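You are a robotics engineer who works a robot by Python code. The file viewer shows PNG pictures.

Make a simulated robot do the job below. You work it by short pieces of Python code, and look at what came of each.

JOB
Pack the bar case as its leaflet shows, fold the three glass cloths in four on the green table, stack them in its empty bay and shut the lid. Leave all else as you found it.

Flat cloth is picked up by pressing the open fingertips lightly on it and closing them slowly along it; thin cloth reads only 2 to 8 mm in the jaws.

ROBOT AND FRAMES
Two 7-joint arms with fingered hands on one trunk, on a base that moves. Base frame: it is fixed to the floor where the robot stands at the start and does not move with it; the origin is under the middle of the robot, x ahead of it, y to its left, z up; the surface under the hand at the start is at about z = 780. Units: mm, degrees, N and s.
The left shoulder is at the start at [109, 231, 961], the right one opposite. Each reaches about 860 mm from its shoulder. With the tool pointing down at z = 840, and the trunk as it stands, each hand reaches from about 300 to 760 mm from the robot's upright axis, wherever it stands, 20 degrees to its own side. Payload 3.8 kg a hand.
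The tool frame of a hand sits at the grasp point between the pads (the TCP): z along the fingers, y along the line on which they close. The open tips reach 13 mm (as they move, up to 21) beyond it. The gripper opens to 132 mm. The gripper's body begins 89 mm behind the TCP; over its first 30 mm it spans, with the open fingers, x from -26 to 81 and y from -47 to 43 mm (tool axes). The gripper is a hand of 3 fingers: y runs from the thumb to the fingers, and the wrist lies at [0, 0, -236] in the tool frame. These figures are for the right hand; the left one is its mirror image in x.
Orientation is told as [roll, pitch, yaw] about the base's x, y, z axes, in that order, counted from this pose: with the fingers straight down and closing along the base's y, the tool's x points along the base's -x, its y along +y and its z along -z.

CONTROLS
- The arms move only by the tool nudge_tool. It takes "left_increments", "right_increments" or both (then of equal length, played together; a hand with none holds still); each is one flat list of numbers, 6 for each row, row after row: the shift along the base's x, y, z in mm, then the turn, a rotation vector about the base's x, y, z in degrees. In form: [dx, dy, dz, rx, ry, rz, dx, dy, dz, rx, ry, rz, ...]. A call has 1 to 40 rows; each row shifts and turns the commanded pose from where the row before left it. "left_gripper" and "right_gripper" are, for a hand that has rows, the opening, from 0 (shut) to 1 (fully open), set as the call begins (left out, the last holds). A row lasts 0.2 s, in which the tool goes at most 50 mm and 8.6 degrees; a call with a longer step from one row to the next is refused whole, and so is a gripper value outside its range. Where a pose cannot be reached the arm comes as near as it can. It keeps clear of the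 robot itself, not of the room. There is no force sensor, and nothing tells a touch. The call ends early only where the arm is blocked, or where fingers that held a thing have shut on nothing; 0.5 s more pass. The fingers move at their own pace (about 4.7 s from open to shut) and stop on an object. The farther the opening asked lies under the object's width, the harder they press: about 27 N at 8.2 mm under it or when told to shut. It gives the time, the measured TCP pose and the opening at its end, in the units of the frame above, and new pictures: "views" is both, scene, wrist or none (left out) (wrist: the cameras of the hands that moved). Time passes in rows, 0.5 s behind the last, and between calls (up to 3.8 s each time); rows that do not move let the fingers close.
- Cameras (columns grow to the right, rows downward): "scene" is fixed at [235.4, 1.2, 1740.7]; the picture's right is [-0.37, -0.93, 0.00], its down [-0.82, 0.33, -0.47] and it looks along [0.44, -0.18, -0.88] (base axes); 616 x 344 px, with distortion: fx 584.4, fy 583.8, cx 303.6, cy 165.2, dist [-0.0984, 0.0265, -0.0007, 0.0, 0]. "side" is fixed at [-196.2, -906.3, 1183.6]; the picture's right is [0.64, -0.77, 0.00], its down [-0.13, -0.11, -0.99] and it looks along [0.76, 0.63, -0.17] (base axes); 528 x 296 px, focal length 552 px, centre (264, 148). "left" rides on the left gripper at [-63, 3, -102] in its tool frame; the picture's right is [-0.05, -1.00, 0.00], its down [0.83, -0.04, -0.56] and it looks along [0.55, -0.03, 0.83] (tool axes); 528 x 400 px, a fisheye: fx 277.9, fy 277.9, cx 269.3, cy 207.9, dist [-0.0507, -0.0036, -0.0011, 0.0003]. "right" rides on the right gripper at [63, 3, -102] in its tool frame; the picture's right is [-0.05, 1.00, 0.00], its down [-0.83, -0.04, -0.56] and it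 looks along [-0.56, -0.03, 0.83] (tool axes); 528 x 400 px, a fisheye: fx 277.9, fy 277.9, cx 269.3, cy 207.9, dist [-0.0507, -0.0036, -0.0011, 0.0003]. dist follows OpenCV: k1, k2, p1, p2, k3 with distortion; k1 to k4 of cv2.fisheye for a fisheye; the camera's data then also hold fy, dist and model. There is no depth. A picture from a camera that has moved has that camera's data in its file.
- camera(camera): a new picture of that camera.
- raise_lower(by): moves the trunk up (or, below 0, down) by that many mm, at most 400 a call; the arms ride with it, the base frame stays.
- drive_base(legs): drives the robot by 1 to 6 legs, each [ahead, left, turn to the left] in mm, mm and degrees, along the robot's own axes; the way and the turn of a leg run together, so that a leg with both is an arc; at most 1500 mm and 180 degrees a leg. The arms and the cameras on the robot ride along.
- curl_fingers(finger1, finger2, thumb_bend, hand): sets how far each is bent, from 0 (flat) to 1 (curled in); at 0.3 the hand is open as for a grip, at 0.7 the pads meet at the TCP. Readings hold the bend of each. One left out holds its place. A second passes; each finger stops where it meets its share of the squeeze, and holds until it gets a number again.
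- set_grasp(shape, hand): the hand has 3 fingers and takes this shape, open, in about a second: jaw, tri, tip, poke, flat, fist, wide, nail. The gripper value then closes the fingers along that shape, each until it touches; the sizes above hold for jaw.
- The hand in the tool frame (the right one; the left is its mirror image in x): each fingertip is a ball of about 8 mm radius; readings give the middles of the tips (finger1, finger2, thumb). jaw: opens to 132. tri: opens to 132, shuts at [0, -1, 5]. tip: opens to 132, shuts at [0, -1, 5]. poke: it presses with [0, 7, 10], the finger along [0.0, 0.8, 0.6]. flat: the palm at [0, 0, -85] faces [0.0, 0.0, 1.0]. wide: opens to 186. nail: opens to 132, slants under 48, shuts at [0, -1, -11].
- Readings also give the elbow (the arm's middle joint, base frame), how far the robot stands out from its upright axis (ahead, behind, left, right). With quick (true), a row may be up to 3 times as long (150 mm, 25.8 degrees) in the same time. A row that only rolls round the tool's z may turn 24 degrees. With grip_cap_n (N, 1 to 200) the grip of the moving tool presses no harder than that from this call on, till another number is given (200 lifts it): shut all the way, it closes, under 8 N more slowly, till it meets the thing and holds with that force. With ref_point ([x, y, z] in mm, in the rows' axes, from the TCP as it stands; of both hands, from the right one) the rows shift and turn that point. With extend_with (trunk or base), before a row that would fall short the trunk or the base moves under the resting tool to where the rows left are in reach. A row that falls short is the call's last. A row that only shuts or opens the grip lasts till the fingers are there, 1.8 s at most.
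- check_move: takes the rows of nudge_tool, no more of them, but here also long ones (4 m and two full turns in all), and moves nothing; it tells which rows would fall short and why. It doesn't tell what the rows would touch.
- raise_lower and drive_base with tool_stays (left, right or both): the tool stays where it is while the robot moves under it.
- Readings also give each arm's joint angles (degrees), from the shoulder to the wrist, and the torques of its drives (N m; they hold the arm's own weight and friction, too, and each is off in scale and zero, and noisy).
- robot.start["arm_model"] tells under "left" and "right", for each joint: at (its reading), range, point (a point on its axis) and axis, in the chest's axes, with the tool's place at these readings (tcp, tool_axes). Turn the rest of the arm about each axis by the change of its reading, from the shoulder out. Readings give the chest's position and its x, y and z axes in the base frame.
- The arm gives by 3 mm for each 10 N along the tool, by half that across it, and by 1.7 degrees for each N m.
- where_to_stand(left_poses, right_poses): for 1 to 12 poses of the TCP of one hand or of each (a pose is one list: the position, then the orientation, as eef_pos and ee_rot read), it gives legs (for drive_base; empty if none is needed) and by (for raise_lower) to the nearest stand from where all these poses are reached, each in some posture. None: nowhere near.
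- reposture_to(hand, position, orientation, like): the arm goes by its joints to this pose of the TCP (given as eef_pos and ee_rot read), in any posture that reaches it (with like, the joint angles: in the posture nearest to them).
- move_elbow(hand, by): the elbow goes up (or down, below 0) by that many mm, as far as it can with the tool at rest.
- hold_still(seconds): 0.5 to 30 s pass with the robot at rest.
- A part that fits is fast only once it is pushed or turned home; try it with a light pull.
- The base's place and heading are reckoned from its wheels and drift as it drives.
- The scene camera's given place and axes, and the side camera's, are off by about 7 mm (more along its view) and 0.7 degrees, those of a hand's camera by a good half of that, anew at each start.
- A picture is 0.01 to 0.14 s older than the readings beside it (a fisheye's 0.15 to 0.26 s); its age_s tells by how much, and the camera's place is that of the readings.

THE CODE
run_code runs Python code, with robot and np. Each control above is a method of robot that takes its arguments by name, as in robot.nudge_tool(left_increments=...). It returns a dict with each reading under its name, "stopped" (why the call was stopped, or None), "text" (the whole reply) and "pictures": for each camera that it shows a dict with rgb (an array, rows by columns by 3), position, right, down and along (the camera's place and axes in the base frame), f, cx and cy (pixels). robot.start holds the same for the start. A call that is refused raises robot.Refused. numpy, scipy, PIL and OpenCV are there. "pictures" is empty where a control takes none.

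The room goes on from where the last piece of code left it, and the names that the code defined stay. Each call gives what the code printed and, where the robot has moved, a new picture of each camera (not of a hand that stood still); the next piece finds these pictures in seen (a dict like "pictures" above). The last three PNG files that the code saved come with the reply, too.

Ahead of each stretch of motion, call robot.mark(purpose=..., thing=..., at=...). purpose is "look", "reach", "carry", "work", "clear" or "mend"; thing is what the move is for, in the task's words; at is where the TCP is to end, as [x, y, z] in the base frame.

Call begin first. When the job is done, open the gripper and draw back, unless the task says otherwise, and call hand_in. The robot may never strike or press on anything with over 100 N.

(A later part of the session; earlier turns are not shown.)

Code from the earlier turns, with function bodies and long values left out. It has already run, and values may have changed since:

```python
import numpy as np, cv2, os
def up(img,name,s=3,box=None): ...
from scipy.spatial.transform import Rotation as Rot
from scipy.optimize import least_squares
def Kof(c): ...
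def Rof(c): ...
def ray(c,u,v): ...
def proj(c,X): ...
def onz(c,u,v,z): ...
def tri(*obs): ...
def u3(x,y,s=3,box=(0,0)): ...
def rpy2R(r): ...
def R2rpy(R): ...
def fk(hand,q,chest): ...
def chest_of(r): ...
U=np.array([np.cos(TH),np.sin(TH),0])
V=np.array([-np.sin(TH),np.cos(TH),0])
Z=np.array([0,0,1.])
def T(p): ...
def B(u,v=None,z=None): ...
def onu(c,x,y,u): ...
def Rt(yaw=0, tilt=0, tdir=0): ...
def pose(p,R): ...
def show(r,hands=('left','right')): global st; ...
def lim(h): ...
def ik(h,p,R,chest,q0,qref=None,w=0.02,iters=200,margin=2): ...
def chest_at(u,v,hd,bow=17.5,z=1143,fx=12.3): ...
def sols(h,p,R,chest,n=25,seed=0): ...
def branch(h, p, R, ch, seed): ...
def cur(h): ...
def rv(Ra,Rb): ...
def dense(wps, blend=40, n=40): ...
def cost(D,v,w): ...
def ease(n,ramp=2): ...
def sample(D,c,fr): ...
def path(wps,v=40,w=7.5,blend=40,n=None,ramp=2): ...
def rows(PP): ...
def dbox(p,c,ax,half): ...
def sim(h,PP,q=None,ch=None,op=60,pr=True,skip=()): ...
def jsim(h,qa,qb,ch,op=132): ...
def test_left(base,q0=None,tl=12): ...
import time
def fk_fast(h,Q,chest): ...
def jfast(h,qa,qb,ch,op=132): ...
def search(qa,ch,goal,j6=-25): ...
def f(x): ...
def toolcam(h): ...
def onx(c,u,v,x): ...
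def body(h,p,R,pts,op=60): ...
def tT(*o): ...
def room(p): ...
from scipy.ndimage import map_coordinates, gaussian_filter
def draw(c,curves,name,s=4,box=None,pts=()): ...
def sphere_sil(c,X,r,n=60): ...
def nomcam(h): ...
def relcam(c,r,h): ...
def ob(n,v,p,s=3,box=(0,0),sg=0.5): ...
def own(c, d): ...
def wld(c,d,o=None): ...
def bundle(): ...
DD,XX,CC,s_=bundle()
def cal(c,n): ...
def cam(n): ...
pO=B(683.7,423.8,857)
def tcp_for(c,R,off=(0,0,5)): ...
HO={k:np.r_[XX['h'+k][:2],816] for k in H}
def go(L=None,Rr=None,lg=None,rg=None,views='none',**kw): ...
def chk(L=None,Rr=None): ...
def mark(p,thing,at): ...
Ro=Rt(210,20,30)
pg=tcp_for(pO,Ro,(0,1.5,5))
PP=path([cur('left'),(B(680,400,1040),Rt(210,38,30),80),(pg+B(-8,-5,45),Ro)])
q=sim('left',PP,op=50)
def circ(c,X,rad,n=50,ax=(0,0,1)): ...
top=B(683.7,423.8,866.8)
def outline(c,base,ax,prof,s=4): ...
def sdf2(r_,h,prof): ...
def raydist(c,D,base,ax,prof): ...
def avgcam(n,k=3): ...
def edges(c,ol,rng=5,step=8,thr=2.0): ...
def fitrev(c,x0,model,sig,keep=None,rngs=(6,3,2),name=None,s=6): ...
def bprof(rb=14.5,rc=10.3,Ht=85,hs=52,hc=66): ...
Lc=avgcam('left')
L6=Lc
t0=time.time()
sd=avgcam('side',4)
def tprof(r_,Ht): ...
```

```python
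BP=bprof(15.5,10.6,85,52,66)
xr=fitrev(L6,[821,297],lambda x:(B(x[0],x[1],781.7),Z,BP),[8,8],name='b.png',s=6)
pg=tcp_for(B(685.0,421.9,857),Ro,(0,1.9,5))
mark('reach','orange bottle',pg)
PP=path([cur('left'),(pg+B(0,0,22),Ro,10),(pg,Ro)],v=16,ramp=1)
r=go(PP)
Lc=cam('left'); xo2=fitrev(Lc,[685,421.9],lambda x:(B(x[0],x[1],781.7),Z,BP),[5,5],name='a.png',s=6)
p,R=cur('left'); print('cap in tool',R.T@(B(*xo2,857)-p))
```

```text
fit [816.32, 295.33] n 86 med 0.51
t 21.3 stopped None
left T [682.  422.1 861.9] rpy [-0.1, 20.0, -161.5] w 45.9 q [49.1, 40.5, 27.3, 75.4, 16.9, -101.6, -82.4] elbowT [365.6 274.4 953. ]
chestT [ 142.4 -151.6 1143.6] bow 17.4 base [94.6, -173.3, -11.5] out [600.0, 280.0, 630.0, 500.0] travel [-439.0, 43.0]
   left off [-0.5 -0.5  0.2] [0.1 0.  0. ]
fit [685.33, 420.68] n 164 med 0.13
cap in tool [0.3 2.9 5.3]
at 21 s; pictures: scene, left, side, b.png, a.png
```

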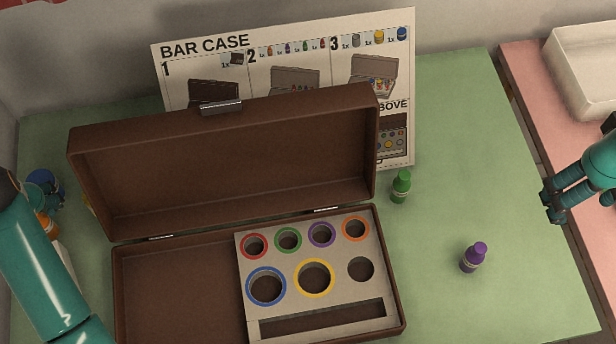

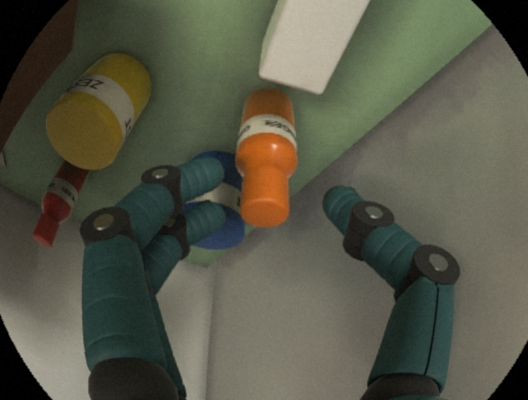

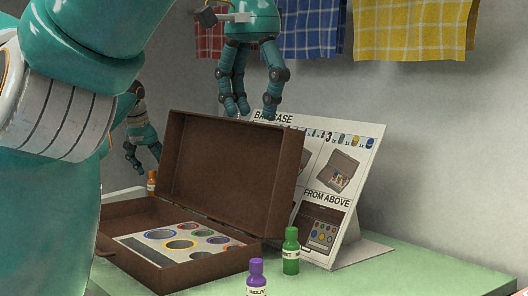

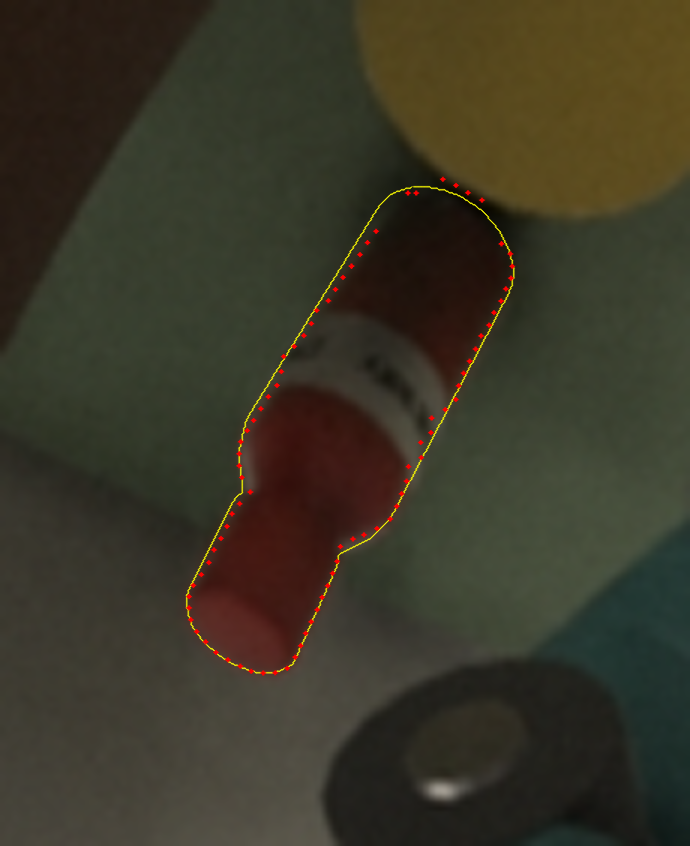

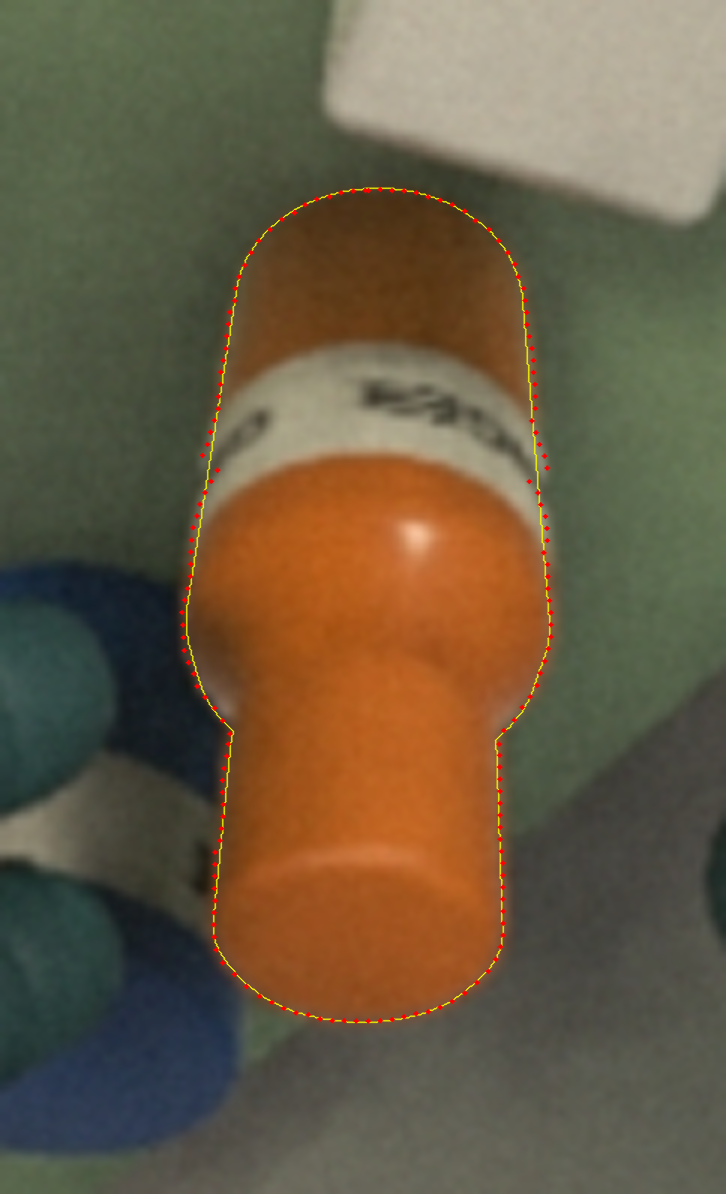

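```python
L7=Lc
def grip(h,g,n=1,**kw):
    r=robot.nudge_tool(**{h+'_increments':[0.]*6*n,h+'_gripper':g},**kw); show(r,[h]); print('  tips',r[h+'_fingertips']); return r
r=grip('left',0.0,grip_cap_n=12)
Lc=cam('left')
def axv(a,b): v=Z+U*np.tan(np.radians(a))+V*np.tan(np.radians(b)); return v/np.linalg.norm(v)
xo3=fitrev(Lc,[685.3,420.7,0,0],lambda x:(B(x[0],x[1],781.7),axv(x[2],x[3]),BP),[5,5,5,5],keep=lambda E,h:(h<60)|(h>82),name='a.png',s=6)
```

```text
t 23.6 stopped None
left T [682.  422.1 860.8] rpy [-0.2, 20.0, -161.5] w 15.5 q [49.0, 40.4, 27.3, 75.3, 16.9, -101.5, -82.3] elbowT [365.6 274.4 952. ]
chestT [ 142.4 -151.6 1143.5] bow 17.4 base [94.6, -173.3, -11.5] out [590.0, 280.0, 620.0, 500.0] travel [-439.0, 43.0]
  tips [[-11.9, 12.8, 4.2], [12.5, 15.3, 4.7], [0.5, -14.4, 2.9]]
fit [686.5, 422.74, -0.97, -0.4] n 124 med 0.14
at 24 s; pictures: scene, left, side, a.png
```

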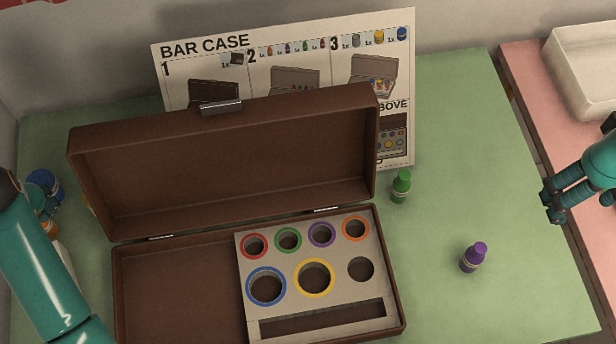

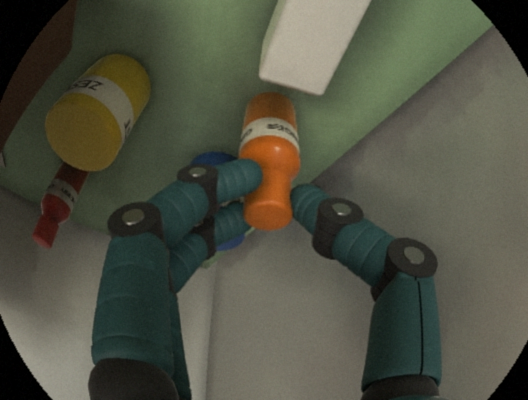

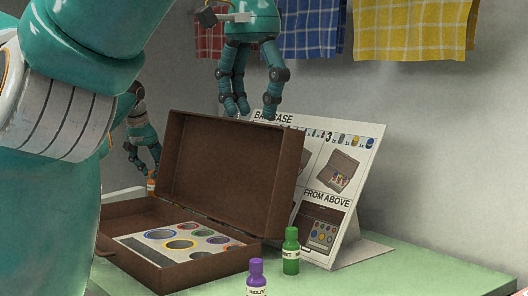

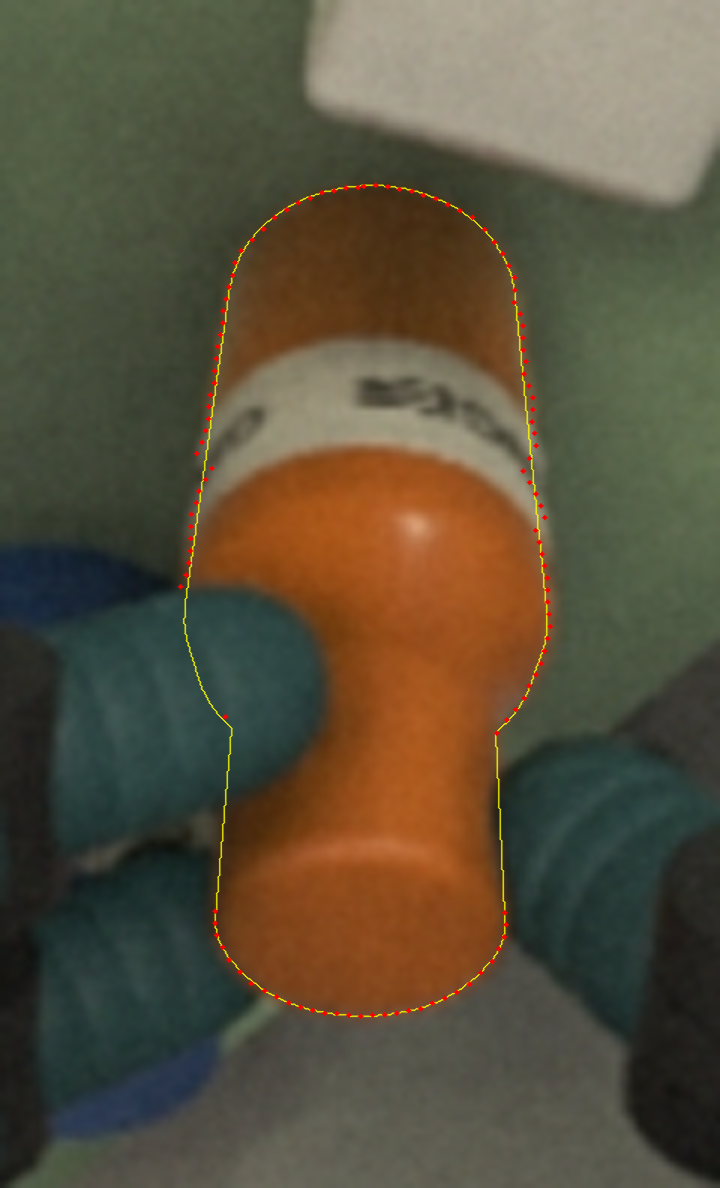

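```python
def Rz(a): return Rot.from_euler('z',a,degrees=True).as_matrix()
p,R=cur('left'); bt=R.T@(B(685.8,422.2,781.7)-p); at_=R.T@Z
Rh=Rz(-30)@R; ph=HO['orange']+Z*7-Rh@bt
PP=path([(p,R),(p+B(0,0,80),R,35),(B(555,365,942),Rz(-10)@R,80),(ph+B(-12,15,35),Rh,35),(ph,Rh)])
q=sim('left',PP,op=16); t=chk(PP)
if 'every row is in reach' in t:
    mark('carry','orange bottle',ph); r=go(PP); print(q)
```

```text
left 19 rows err 0.0 q [  76.   34.  -50.  119.   53. -110.   -7.] elb [ 470.  175. 1023.] margin [ 93.  57.  97.  11. 102.   0.  90.] dq 15 {'lwall': (30, 'fing', 1), 'lid': (36, 'fing', 4)}
every row is in reach
left fingertips at the last pose, as now bent (base frame): [[532.0, -228.0, 895.0], [553.0, -236.0, 902.0], [548.0, -203.0, 900.0]]
t 28.1 stopped None
left T [ 576.3 -104.9  903.1] rpy [0.0, 19.9, 168.9] w 14.2 q [88.1, 41.7, -64.0, 119.2, 61.9, -98.2, 1.5] elbowT [ 485.3  191.6 1092.1]
chestT [ 142.3 -151.6 1143.6] bow 17.4 base [94.6, -173.3, -11.5] out [470.0, 280.0, 400.0, 500.0] travel [-439.0, 43.0]
   left off [-0.  -0.9  1. ] [-0.2  0.1  0.3]
[  76.4   34.4  -50.4  118.9   52.7 -110.5   -7.2]
at 28 s; pictures: scene, left, side
```

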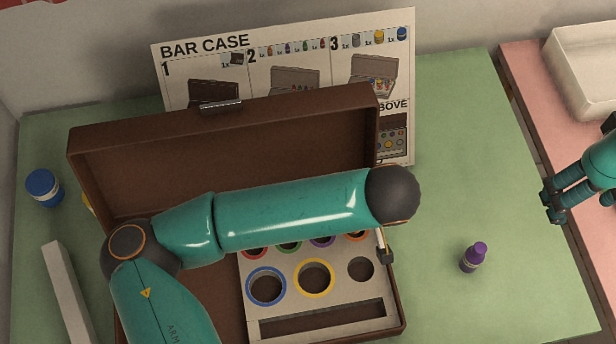

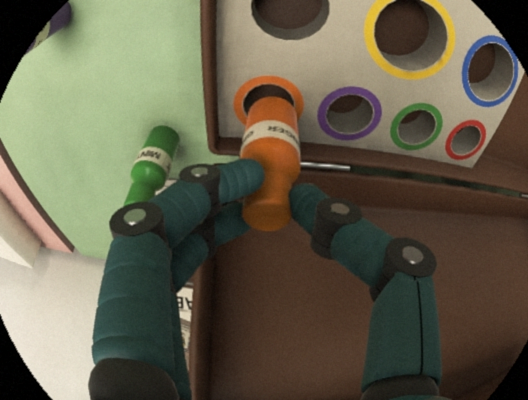

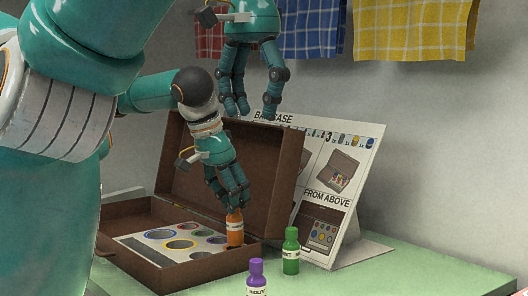

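```python
RO={'red':24.,'green':24.,'purple':24.,'orange':24.,'blue':33.,'yellow':33.,'jig':21.}
HC=np.mean([HO[k] for k in HO],0)
def foam(x,X): return (Rot.from_rotvec(np.radians([x[4],x[5],x[3]])).as_matrix()@(np.atleast_2d(X)-HC).T).T+HC+B(*x[:3])
def fitfoam(c,keys,radii=None,free_r=False,name=None,rngs=(4,2,1.5),s=3,x0=None,pr=True):
    radii=dict(radii or RO); x=np.r_[np.zeros(6) if x0 is None else x0,[radii[k] for k in keys]]; xp=np.r_[np.zeros(6),[radii[k] for k in keys]]
    sig=np.r_[5,5,5,.7,.5,.5,[3 if free_r else 0.02]*len(keys)]; Hh,W=c['rgb'].shape[:2]
    for rg in rngs:
        Es=[]
        for i,k in enumerate(keys):
            ol=circ(c,foam(x,HO[k])[0],x[6+i],360); E=edges(c,ol,rg,5,thr=4); E=E[(E[:,0]>2)&(E[:,0]<W-3)&(E[:,1]>2)&(E[:,1]<Hh-3)]
            Es.append((E,np.array([ray(c,*e) for e in E]).reshape(-1,3)))
        def res(x):
            n=Rot.from_rotvec(np.radians([x[4],x[5],x[3]])).apply(Z); o=np.array(c['position']); r_=[]
            for i,k in enumerate(keys):
                C=foam(x,HO[k])[0]; D=Es[i][1]; X=o+D*((C-o)@n/(D@n))[:,None]; r_.append((np.linalg.norm(X-C,axis=1)-x[6+i])/0.25)
            return np.r_[np.concatenate(r_),(x-xp)/sig]
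        so=least_squares(res,x,loss='cauchy'); x=so.x
    if pr: print('foam',x.round(2).tolist(),'med %.2f'%(np.median(np.abs(so.fun))*0.25))
    if name: draw(c,[circ(c,foam(x,HO[k])[0],x[6+i]) for i,k in enumerate(keys)],name,s,pts=[e[0] for e in Es if len(e[0])])
    return x
ks=list(RO)
x=fitfoam(CC['L2'],ks,free_r=True,name='b.png'); 
RO.update({k:float(np.mean(x[6:10])) for k in ks[:4]}); RO.update({k:float(np.mean(x[10:12])) for k in ks[4:6]}); RO['jig']=x[12]; print(RO)
x=fitfoam(CC['L2'],ks,radii={**{k:17 for k in ks[:4]},'blue':26.5,'yellow':26.5,'jig':21},free_r=True,rngs=(2,1.5))
Lc=avgcam('left')
xf=fitfoam(Lc,ks,name='a.png')
p,R=cur('left'); b0=T(p+R@bt)
xb=fitrev(Lc,[*b0,0,0],lambda x:(B(*x[:3]),axv(x[3],x[4]),BP),[3,3,1,3,3],keep=lambda E,h:(h<60)|(h>82),name='c.png',s=6,rngs=(3,2))
print('hole',T(foam(xf,HO['orange'])[0]),'bottle',xb,b0)
```

```text
foam [0.08, 0.11, 1.52, -0.17, 0.32, 0.09, 23.68, 23.77, 23.72, 23.85, 33.66, 33.9, 21.71] med 0.12
{'red': 23.755297069626806, 'green': 23.755297069626806, 'purple': 23.755297069626806, 'orange': 23.755297069626806, 'blue': 33.781097732647936, 'yellow': 33.781097732647936, 'jig': np.float64(21.706195118657917)}
foam [-0.0, 0.12, 0.94, -0.12, 0.22, 0.2, 16.58, 16.6, 16.62, 16.69, 26.42, 26.8, 21.65] med 0.08
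foam [2.2, -1.88, -1.31, -0.49, -0.01, -0.56, 23.64, 23.75, 23.75, 23.75, 33.58, 33.8, 21.95] med 0.08
fit [581.31, -105.12, 827.55, -6.1, -1.38] n 123 med 0.09
hole [ 581.1 -107.8  814.8] bottle [ 581.3 -105.1  827.5   -6.1   -1.4] [ 579.5 -106.9  824. ]
at 28 s; pictures: b.png, a.png, c.png
```

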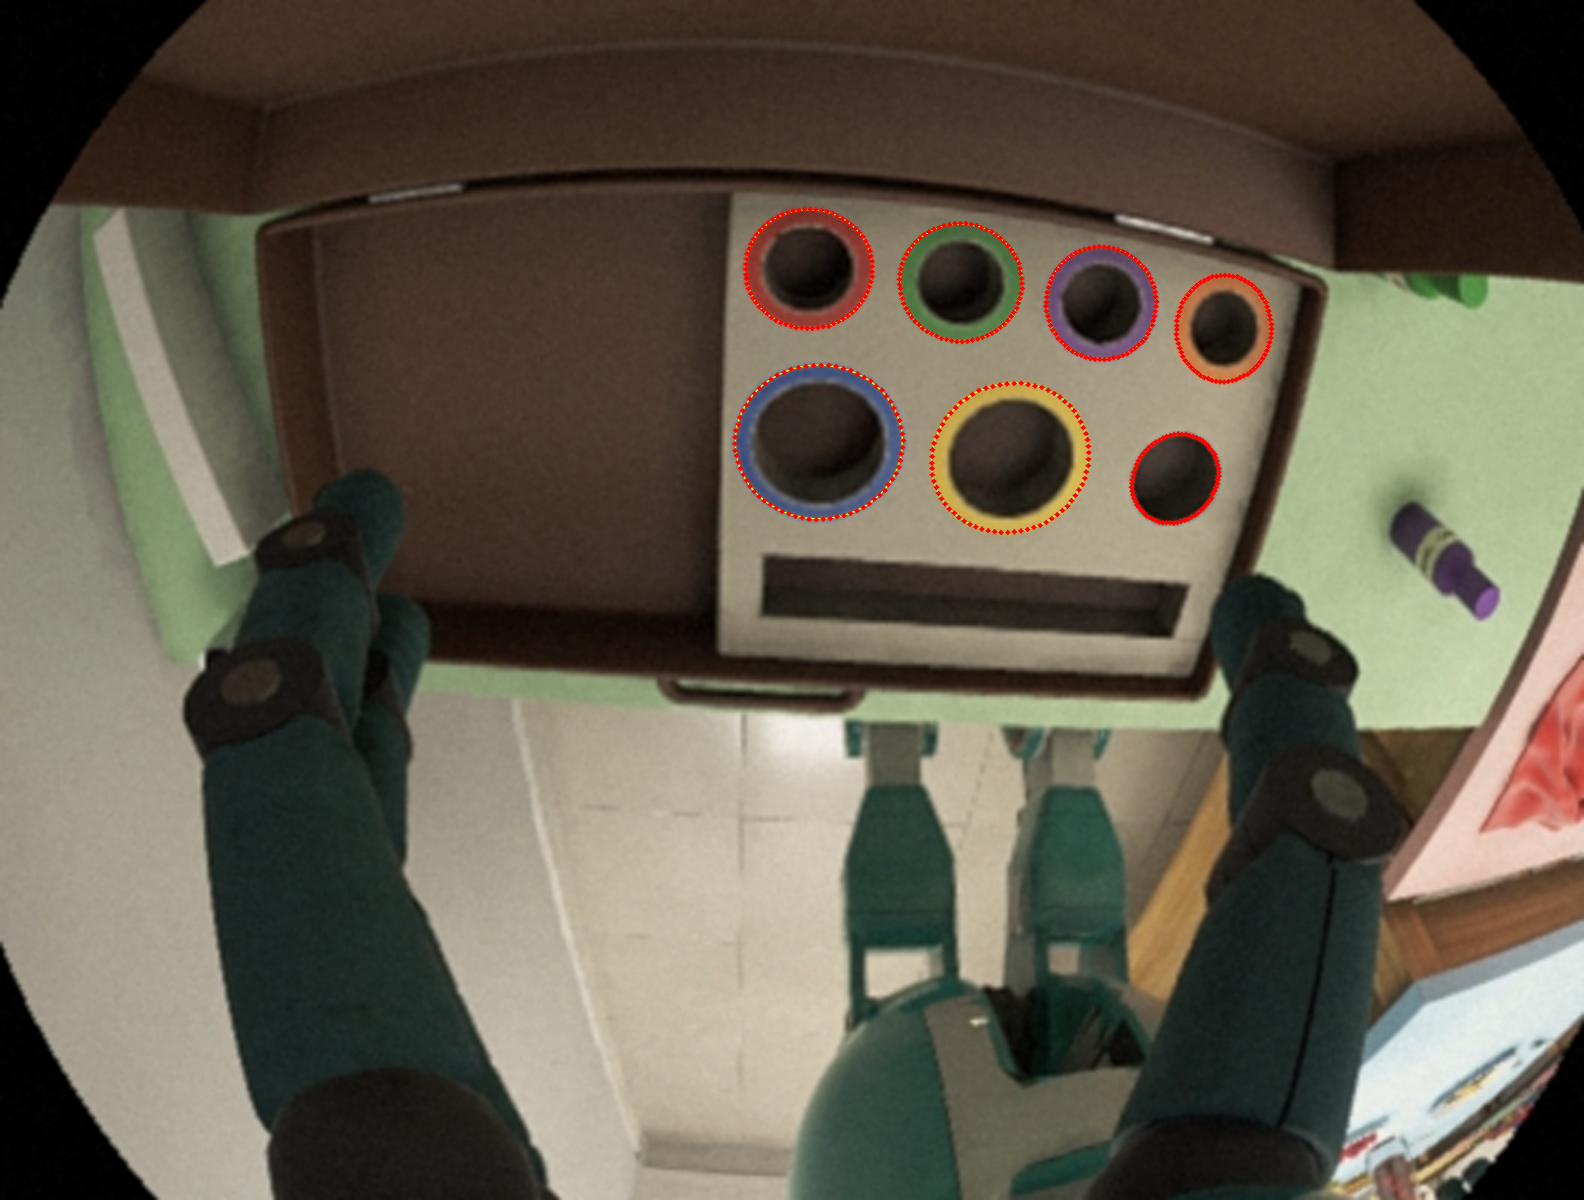

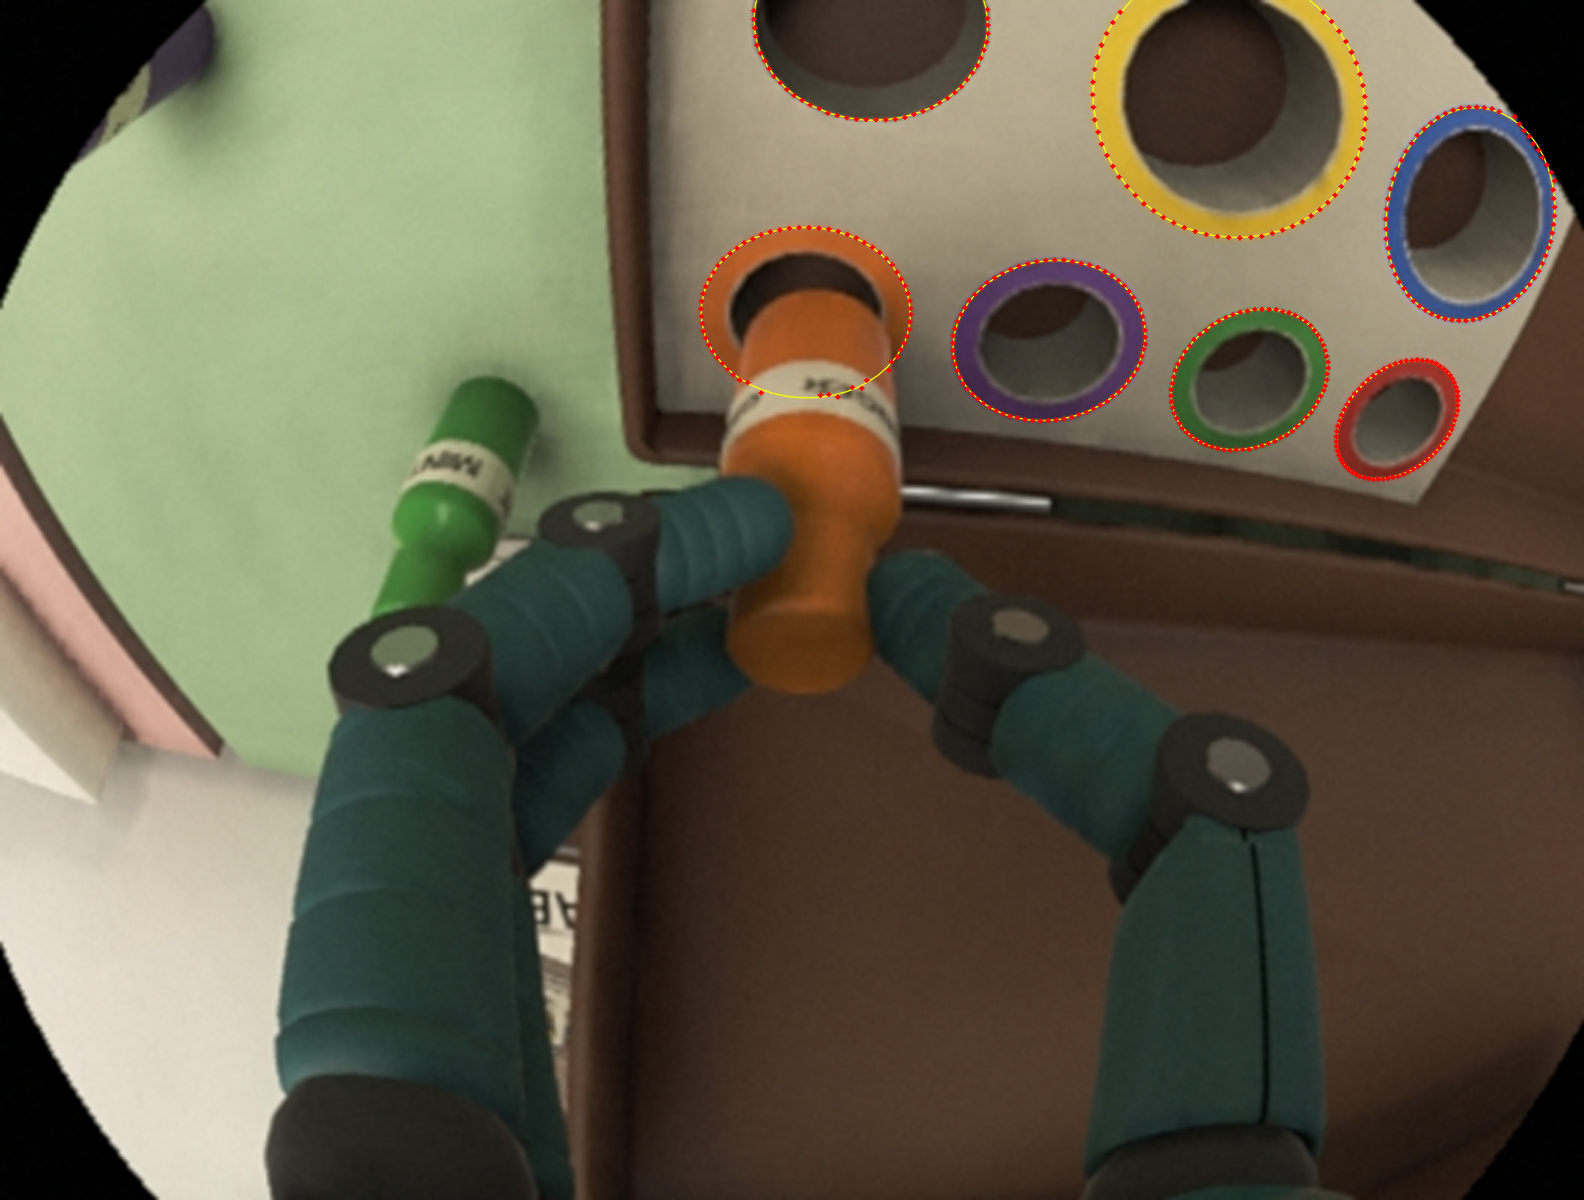

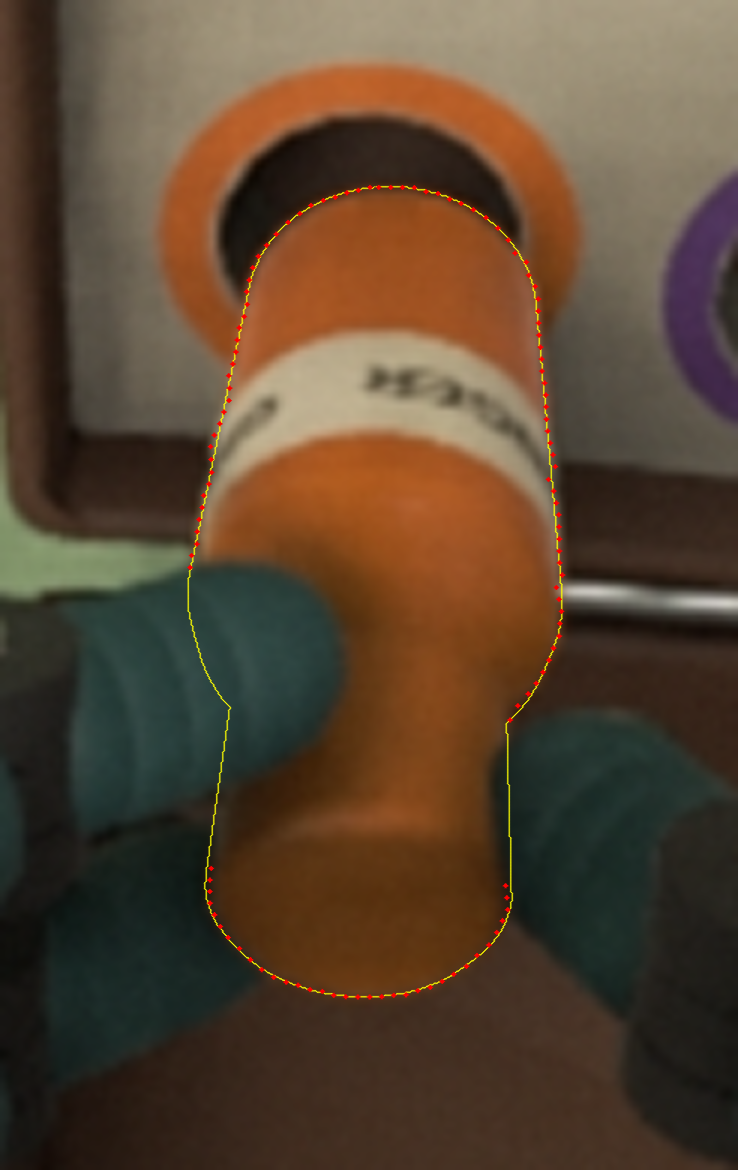

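```python
def unfoam(c,x):
    c=dict(c); Q=Rot.from_rotvec(np.radians([x[4],x[5],x[3]])).as_matrix().T
    c['position']=Q@(np.array(c['position'])-HC-B(*x[:3]))+HC; R=Q@Rof(c); c['right'],c['down'],c['along']=R.T; return c
def fitmulti(cs,x0,model,sig,keeps,wts,rngs=(3,2),names=None,ss=None):
    x=np.array(x0,float); x0=x.copy(); sig=np.array(sig,float)
    for rg in rngs:
        DS=[];ES=[]
        for c,keep in zip(cs,keeps):
            E=edges(c,outline(c,*model(x)),rg if c.get('model')=='fisheye' else min(rg,2),8 if c.get('model')=='fisheye' else 4); D=np.array([ray(c,*e) for e in E])
            if keep is not None: k=keep(E,raydist(c,D,*model(x))[1]); E,D=E[k],D[k]
            DS.append(D); ES.append(E)
        f=lambda x:np.r_[np.concatenate([raydist(c,D,*model(x))[0]/w for c,D,w in zip(cs,DS,wts)]),(x-x0)/sig]
        x=least_squares(f,x,loss='cauchy',max_nfev=15,jac=lambda x:np.array([(f(x+d)-f(x-d))/0.2 for d in np.eye(len(x))*0.1]).T).x
    print('fit',x.round(2).tolist(),[(len(D),round(float(np.median(np.abs(raydist(c,D,*model(x))[0]))),2)) for c,D in zip(cs,DS)])
    for i,c in enumerate(cs):
        if names and names[i]: ol=outline(c,*model(x)); draw(c,[ol],names[i],ss[i],(*(ol.min(0)-25),*(ol.max(0)+25)),pts=[ES[i]])
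    return x
sd=avgcam('side',4)
xs=fitfoam(sd,['red','green','purple','blue','yellow','jig'],rngs=(2,1.5,1.5))
mb=lambda x:(B(*x[:3]),axv(x[3],x[4]),BP)
x1=fitrev(sd,[579,-105,824,0,0],mb,[5,5,3,5,5],keep=lambda E,h:(h<58),name='b.png',s=12,rngs=(2,2,1.5))
xb=fitmulti([unfoam(Lc,xf),sd],[579,-104,826,-3,-1],mb,[5,5,4,5,5],[lambda E,h:(h<60)|(h>82),lambda E,h:h<58],[0.25,0.6],names=['a.png','c.png'],ss=[6,12])
print('hole',T(HO['orange']))
```

```text
foam [0.3, 0.86, -0.33, -0.18, 0.07, -0.2, 23.56, 23.75, 23.75, 33.78, 33.78, 20.8] med 0.71
fit [562.18, -131.78, 839.38, -11.37, -11.58] n 38 med 0.19
fit [581.71, -103.01, 824.95, -2.5, -1.11] [(120, 0.14), (74, 0.71)]
hole [ 579.6 -105.7  816. ]
at 28 s; pictures: b.png, a.png, c.png
```

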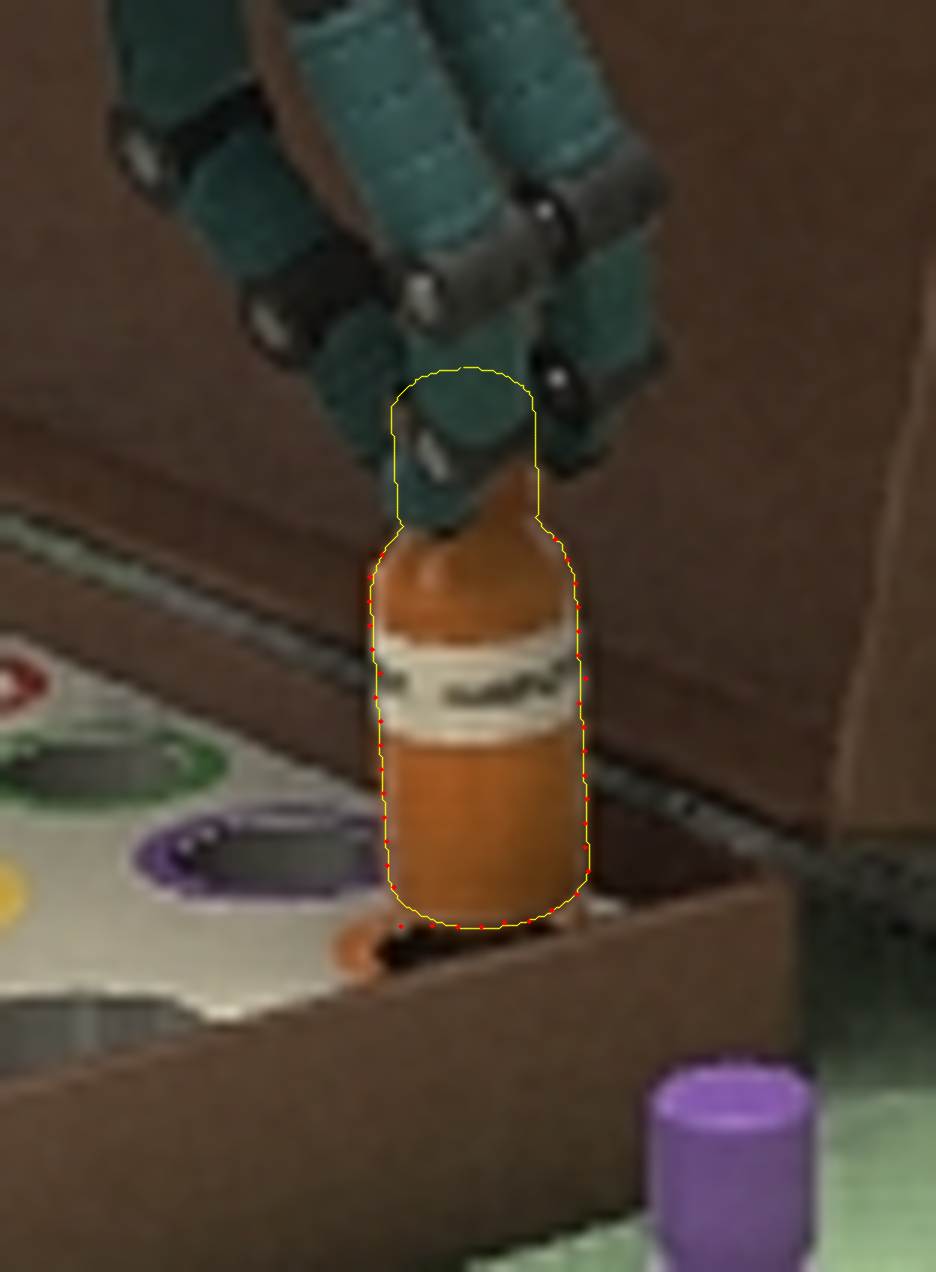

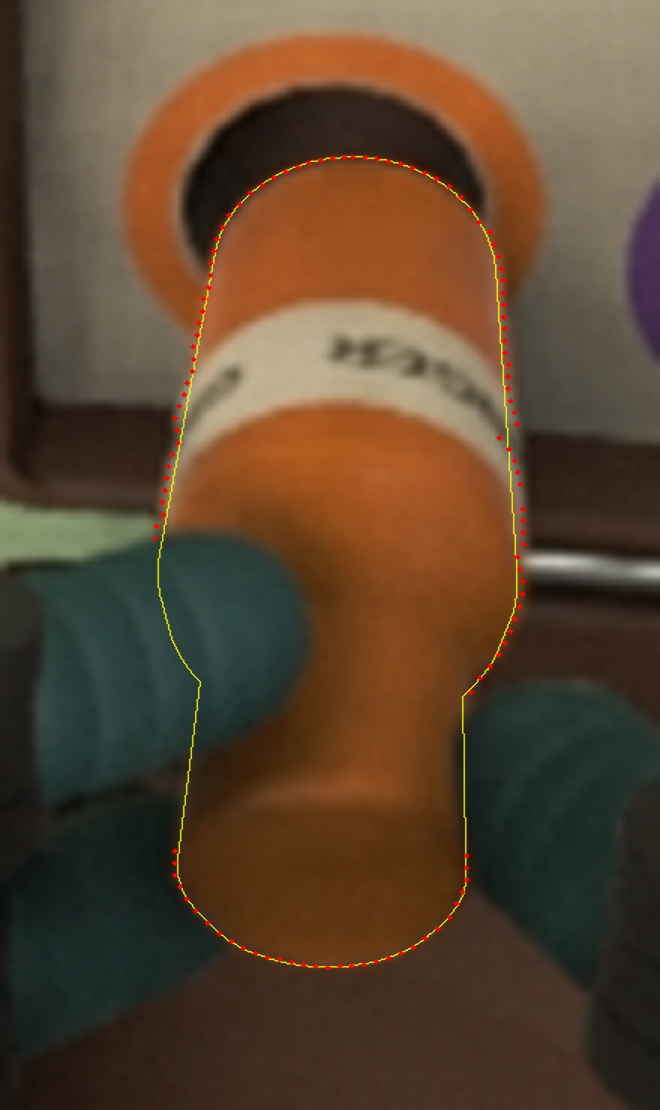

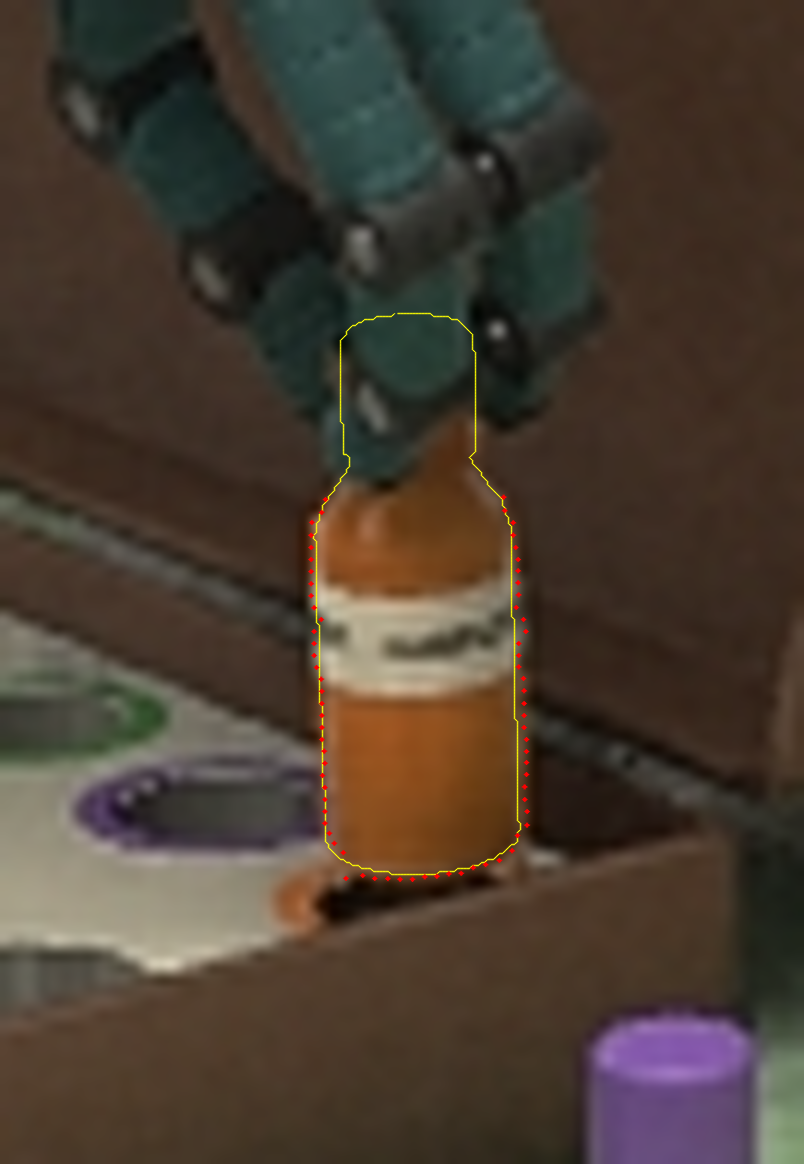

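```python
def inhand(h,xb,xf):
    p,R=cur(h); Q=Rot.from_rotvec(np.radians([xf[4],xf[5],xf[3]])).as_matrix()
    return R.T@(foam(xf,B(*xb[:3]))[0]-p), R.T@Q@axv(xb[3],xb[4]), Q
def aim(h,bt,at_,Q,xf,target):
    p,R=cur(h); a=R@at_; n=Q@Z; k=np.cross(a,n); Rn=Rot.from_rotvec(k).as_matrix()@R
    return foam(xf,target)[0]-Rn@bt,Rn
bt,at_,Q=inhand('left',xb,xf)
p1,R1_=aim('left',bt,at_,Q,xf,HO['orange']+Z*1.5)
print(T(p1-cur('left')[0]))
mark('carry','orange bottle',p1-Z*32)
r=go(path([cur('left'),(p1,R1_)],v=5,w=2,ramp=1))
Lc=avgcam('left'); sd=avgcam('side',3); xf=fitfoam(Lc,ks,x0=xf[:6])
xb=fitmulti([unfoam(Lc,xf),sd],[*T(HO['orange']+Z*1.5),0,0],mb,[5,5,2,3,3],[lambda E,h:(h<60)|(h>82),lambda E,h:(h<58)&(h>12)],[0.25,0.6],names=['a.png','c.png'],ss=[8,12])
print('hole',T(HO['orange']))
```

```text
[ 1.4 -1.2 -7.3]
t 28.9 stopped None
left T [ 578.  -106.   895.9] rpy [1.3, 17.4, 169.3] w 13.9 q [87.0, 41.9, -63.2, 117.3, 63.5, -96.4, -0.4] elbowT [ 484.1  194.3 1087.1]
chestT [ 142.4 -151.7 1143.6] bow 17.4 base [94.6, -173.3, -11.5] out [480.0, 280.0, 410.0, 500.0] travel [-439.0, 43.0]
   left off [0.3 0.1 0.1] [-0.2  0.  -0. ]
foam [1.98, -2.66, -1.23, -0.57, -0.12, -0.19, 23.67, 23.75, 23.76, 23.75, 33.66, 33.91, 22.0] med 0.08
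fit [580.52, -105.15, 817.76, -0.58, -0.02] [(121, 0.13), (48, 0.52)]
hole [ 579.6 -105.7  816. ]
at 29 s; pictures: scene, left, side, a.png, c.png
```

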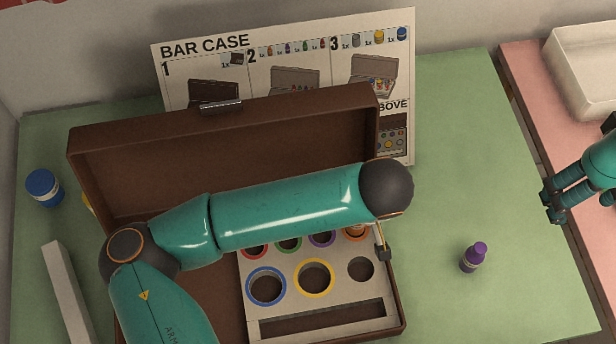

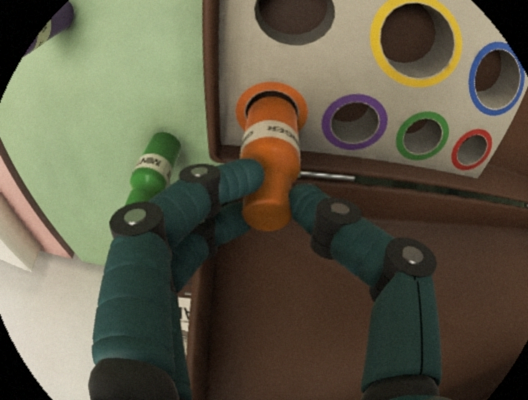

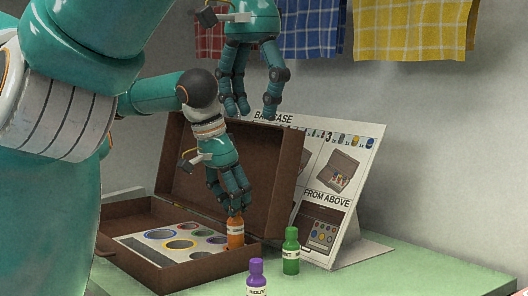

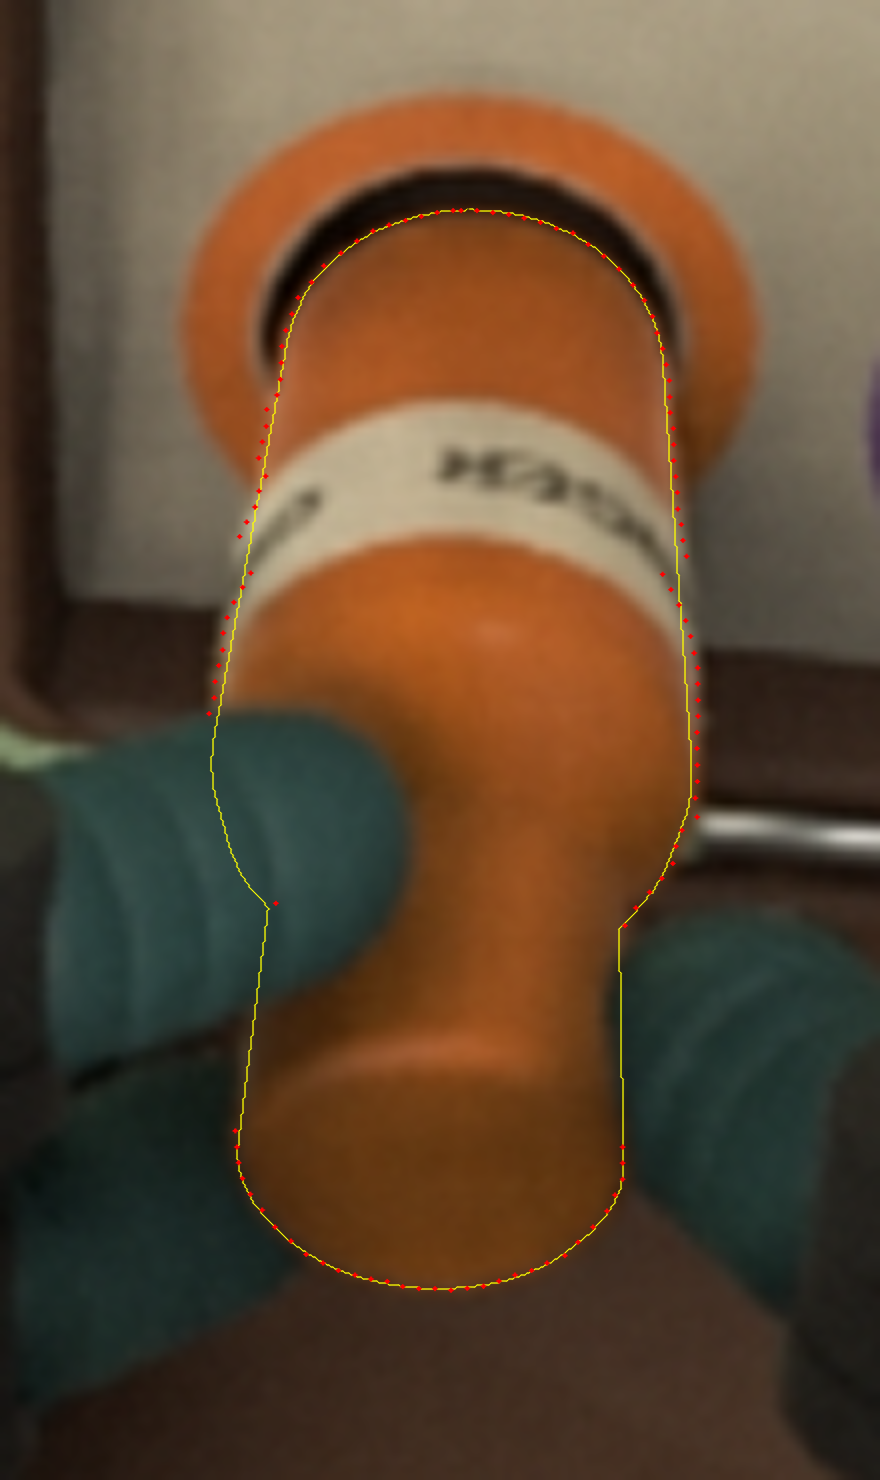

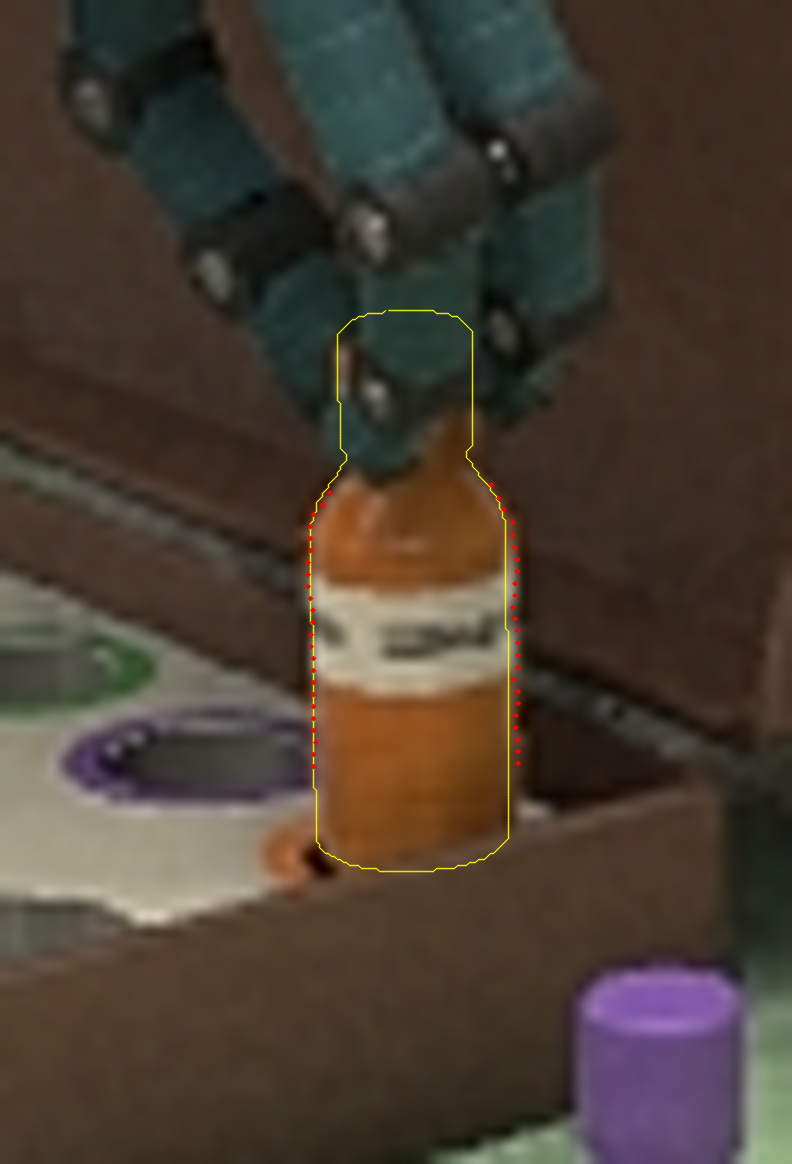

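```python
cu=unfoam(Lc,xf)
draw(cu,[(circ(cu,HO['yellow']-Z*d,26.7),col) for d,col in((26,(255,0,0)),(30,(0,255,0)),(34,(0,0,255)))],'b.png',10,(365,0,465,90))
bt,at_,Q=inhand('left',xb,xf)
p1,R1_=aim('left',bt,at_,Q,xf,HO['orange']+Z*0.5); p2,_=aim('left',bt,at_,Q,xf,HO['orange']-Z*28)
mark('carry','orange bottle',p2)
p,R=cur('left')
PP=[(p,R),(p1,R1_)]+[(p1+(p2-p1)*f,R1_) for f in(0.08,0.2,0.38,0.58,0.78,0.92,1)]
r=go(PP)
Lc=avgcam('left',2); sd=avgcam('side',2); xf=fitfoam(Lc,['red','green','purple','orange','yellow','blue'],x0=xf[:6])
xb=fitmulti([unfoam(Lc,xf),sd],[*T(HO['orange']-Z*28),0,0],mb,[2,2,4,2,2],[lambda E,h:((h<60)&(h>35))|(h>82),lambda E,h:(h<58)&(h>45)],[0.25,0.6],names=['a.png','c.png'],ss=[8,12])
```

```text
t 30.8 stopped None
left T [ 577.9 -106.5  867.5] rpy [1.3, 16.9, 169.3] w 14.2 q [84.5, 41.1, -65.4, 116.1, 60.4, -94.2, -0.8] elbowT [ 479.8  194.4 1072.1]
chestT [ 142.1 -151.6 1143.7] bow 17.4 base [94.6, -173.3, -11.5] out [480.0, 280.0, 410.0, 500.0] travel [-439.0, 43.0]
   left off [-0.1  0.   1.3] [-0.  -0.1  0. ]
foam [1.92, -2.31, -0.93, -0.51, 0.12, -0.43, 23.63, 23.75, 23.76, 23.76, 33.78, 33.77] med 0.07
fit [578.01, -104.41, 788.66, 2.11, -0.88] [(63, 0.09), (13, 0.69)]
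at 31 s; pictures: scene, left, side, b.png, a.png, c.png
```

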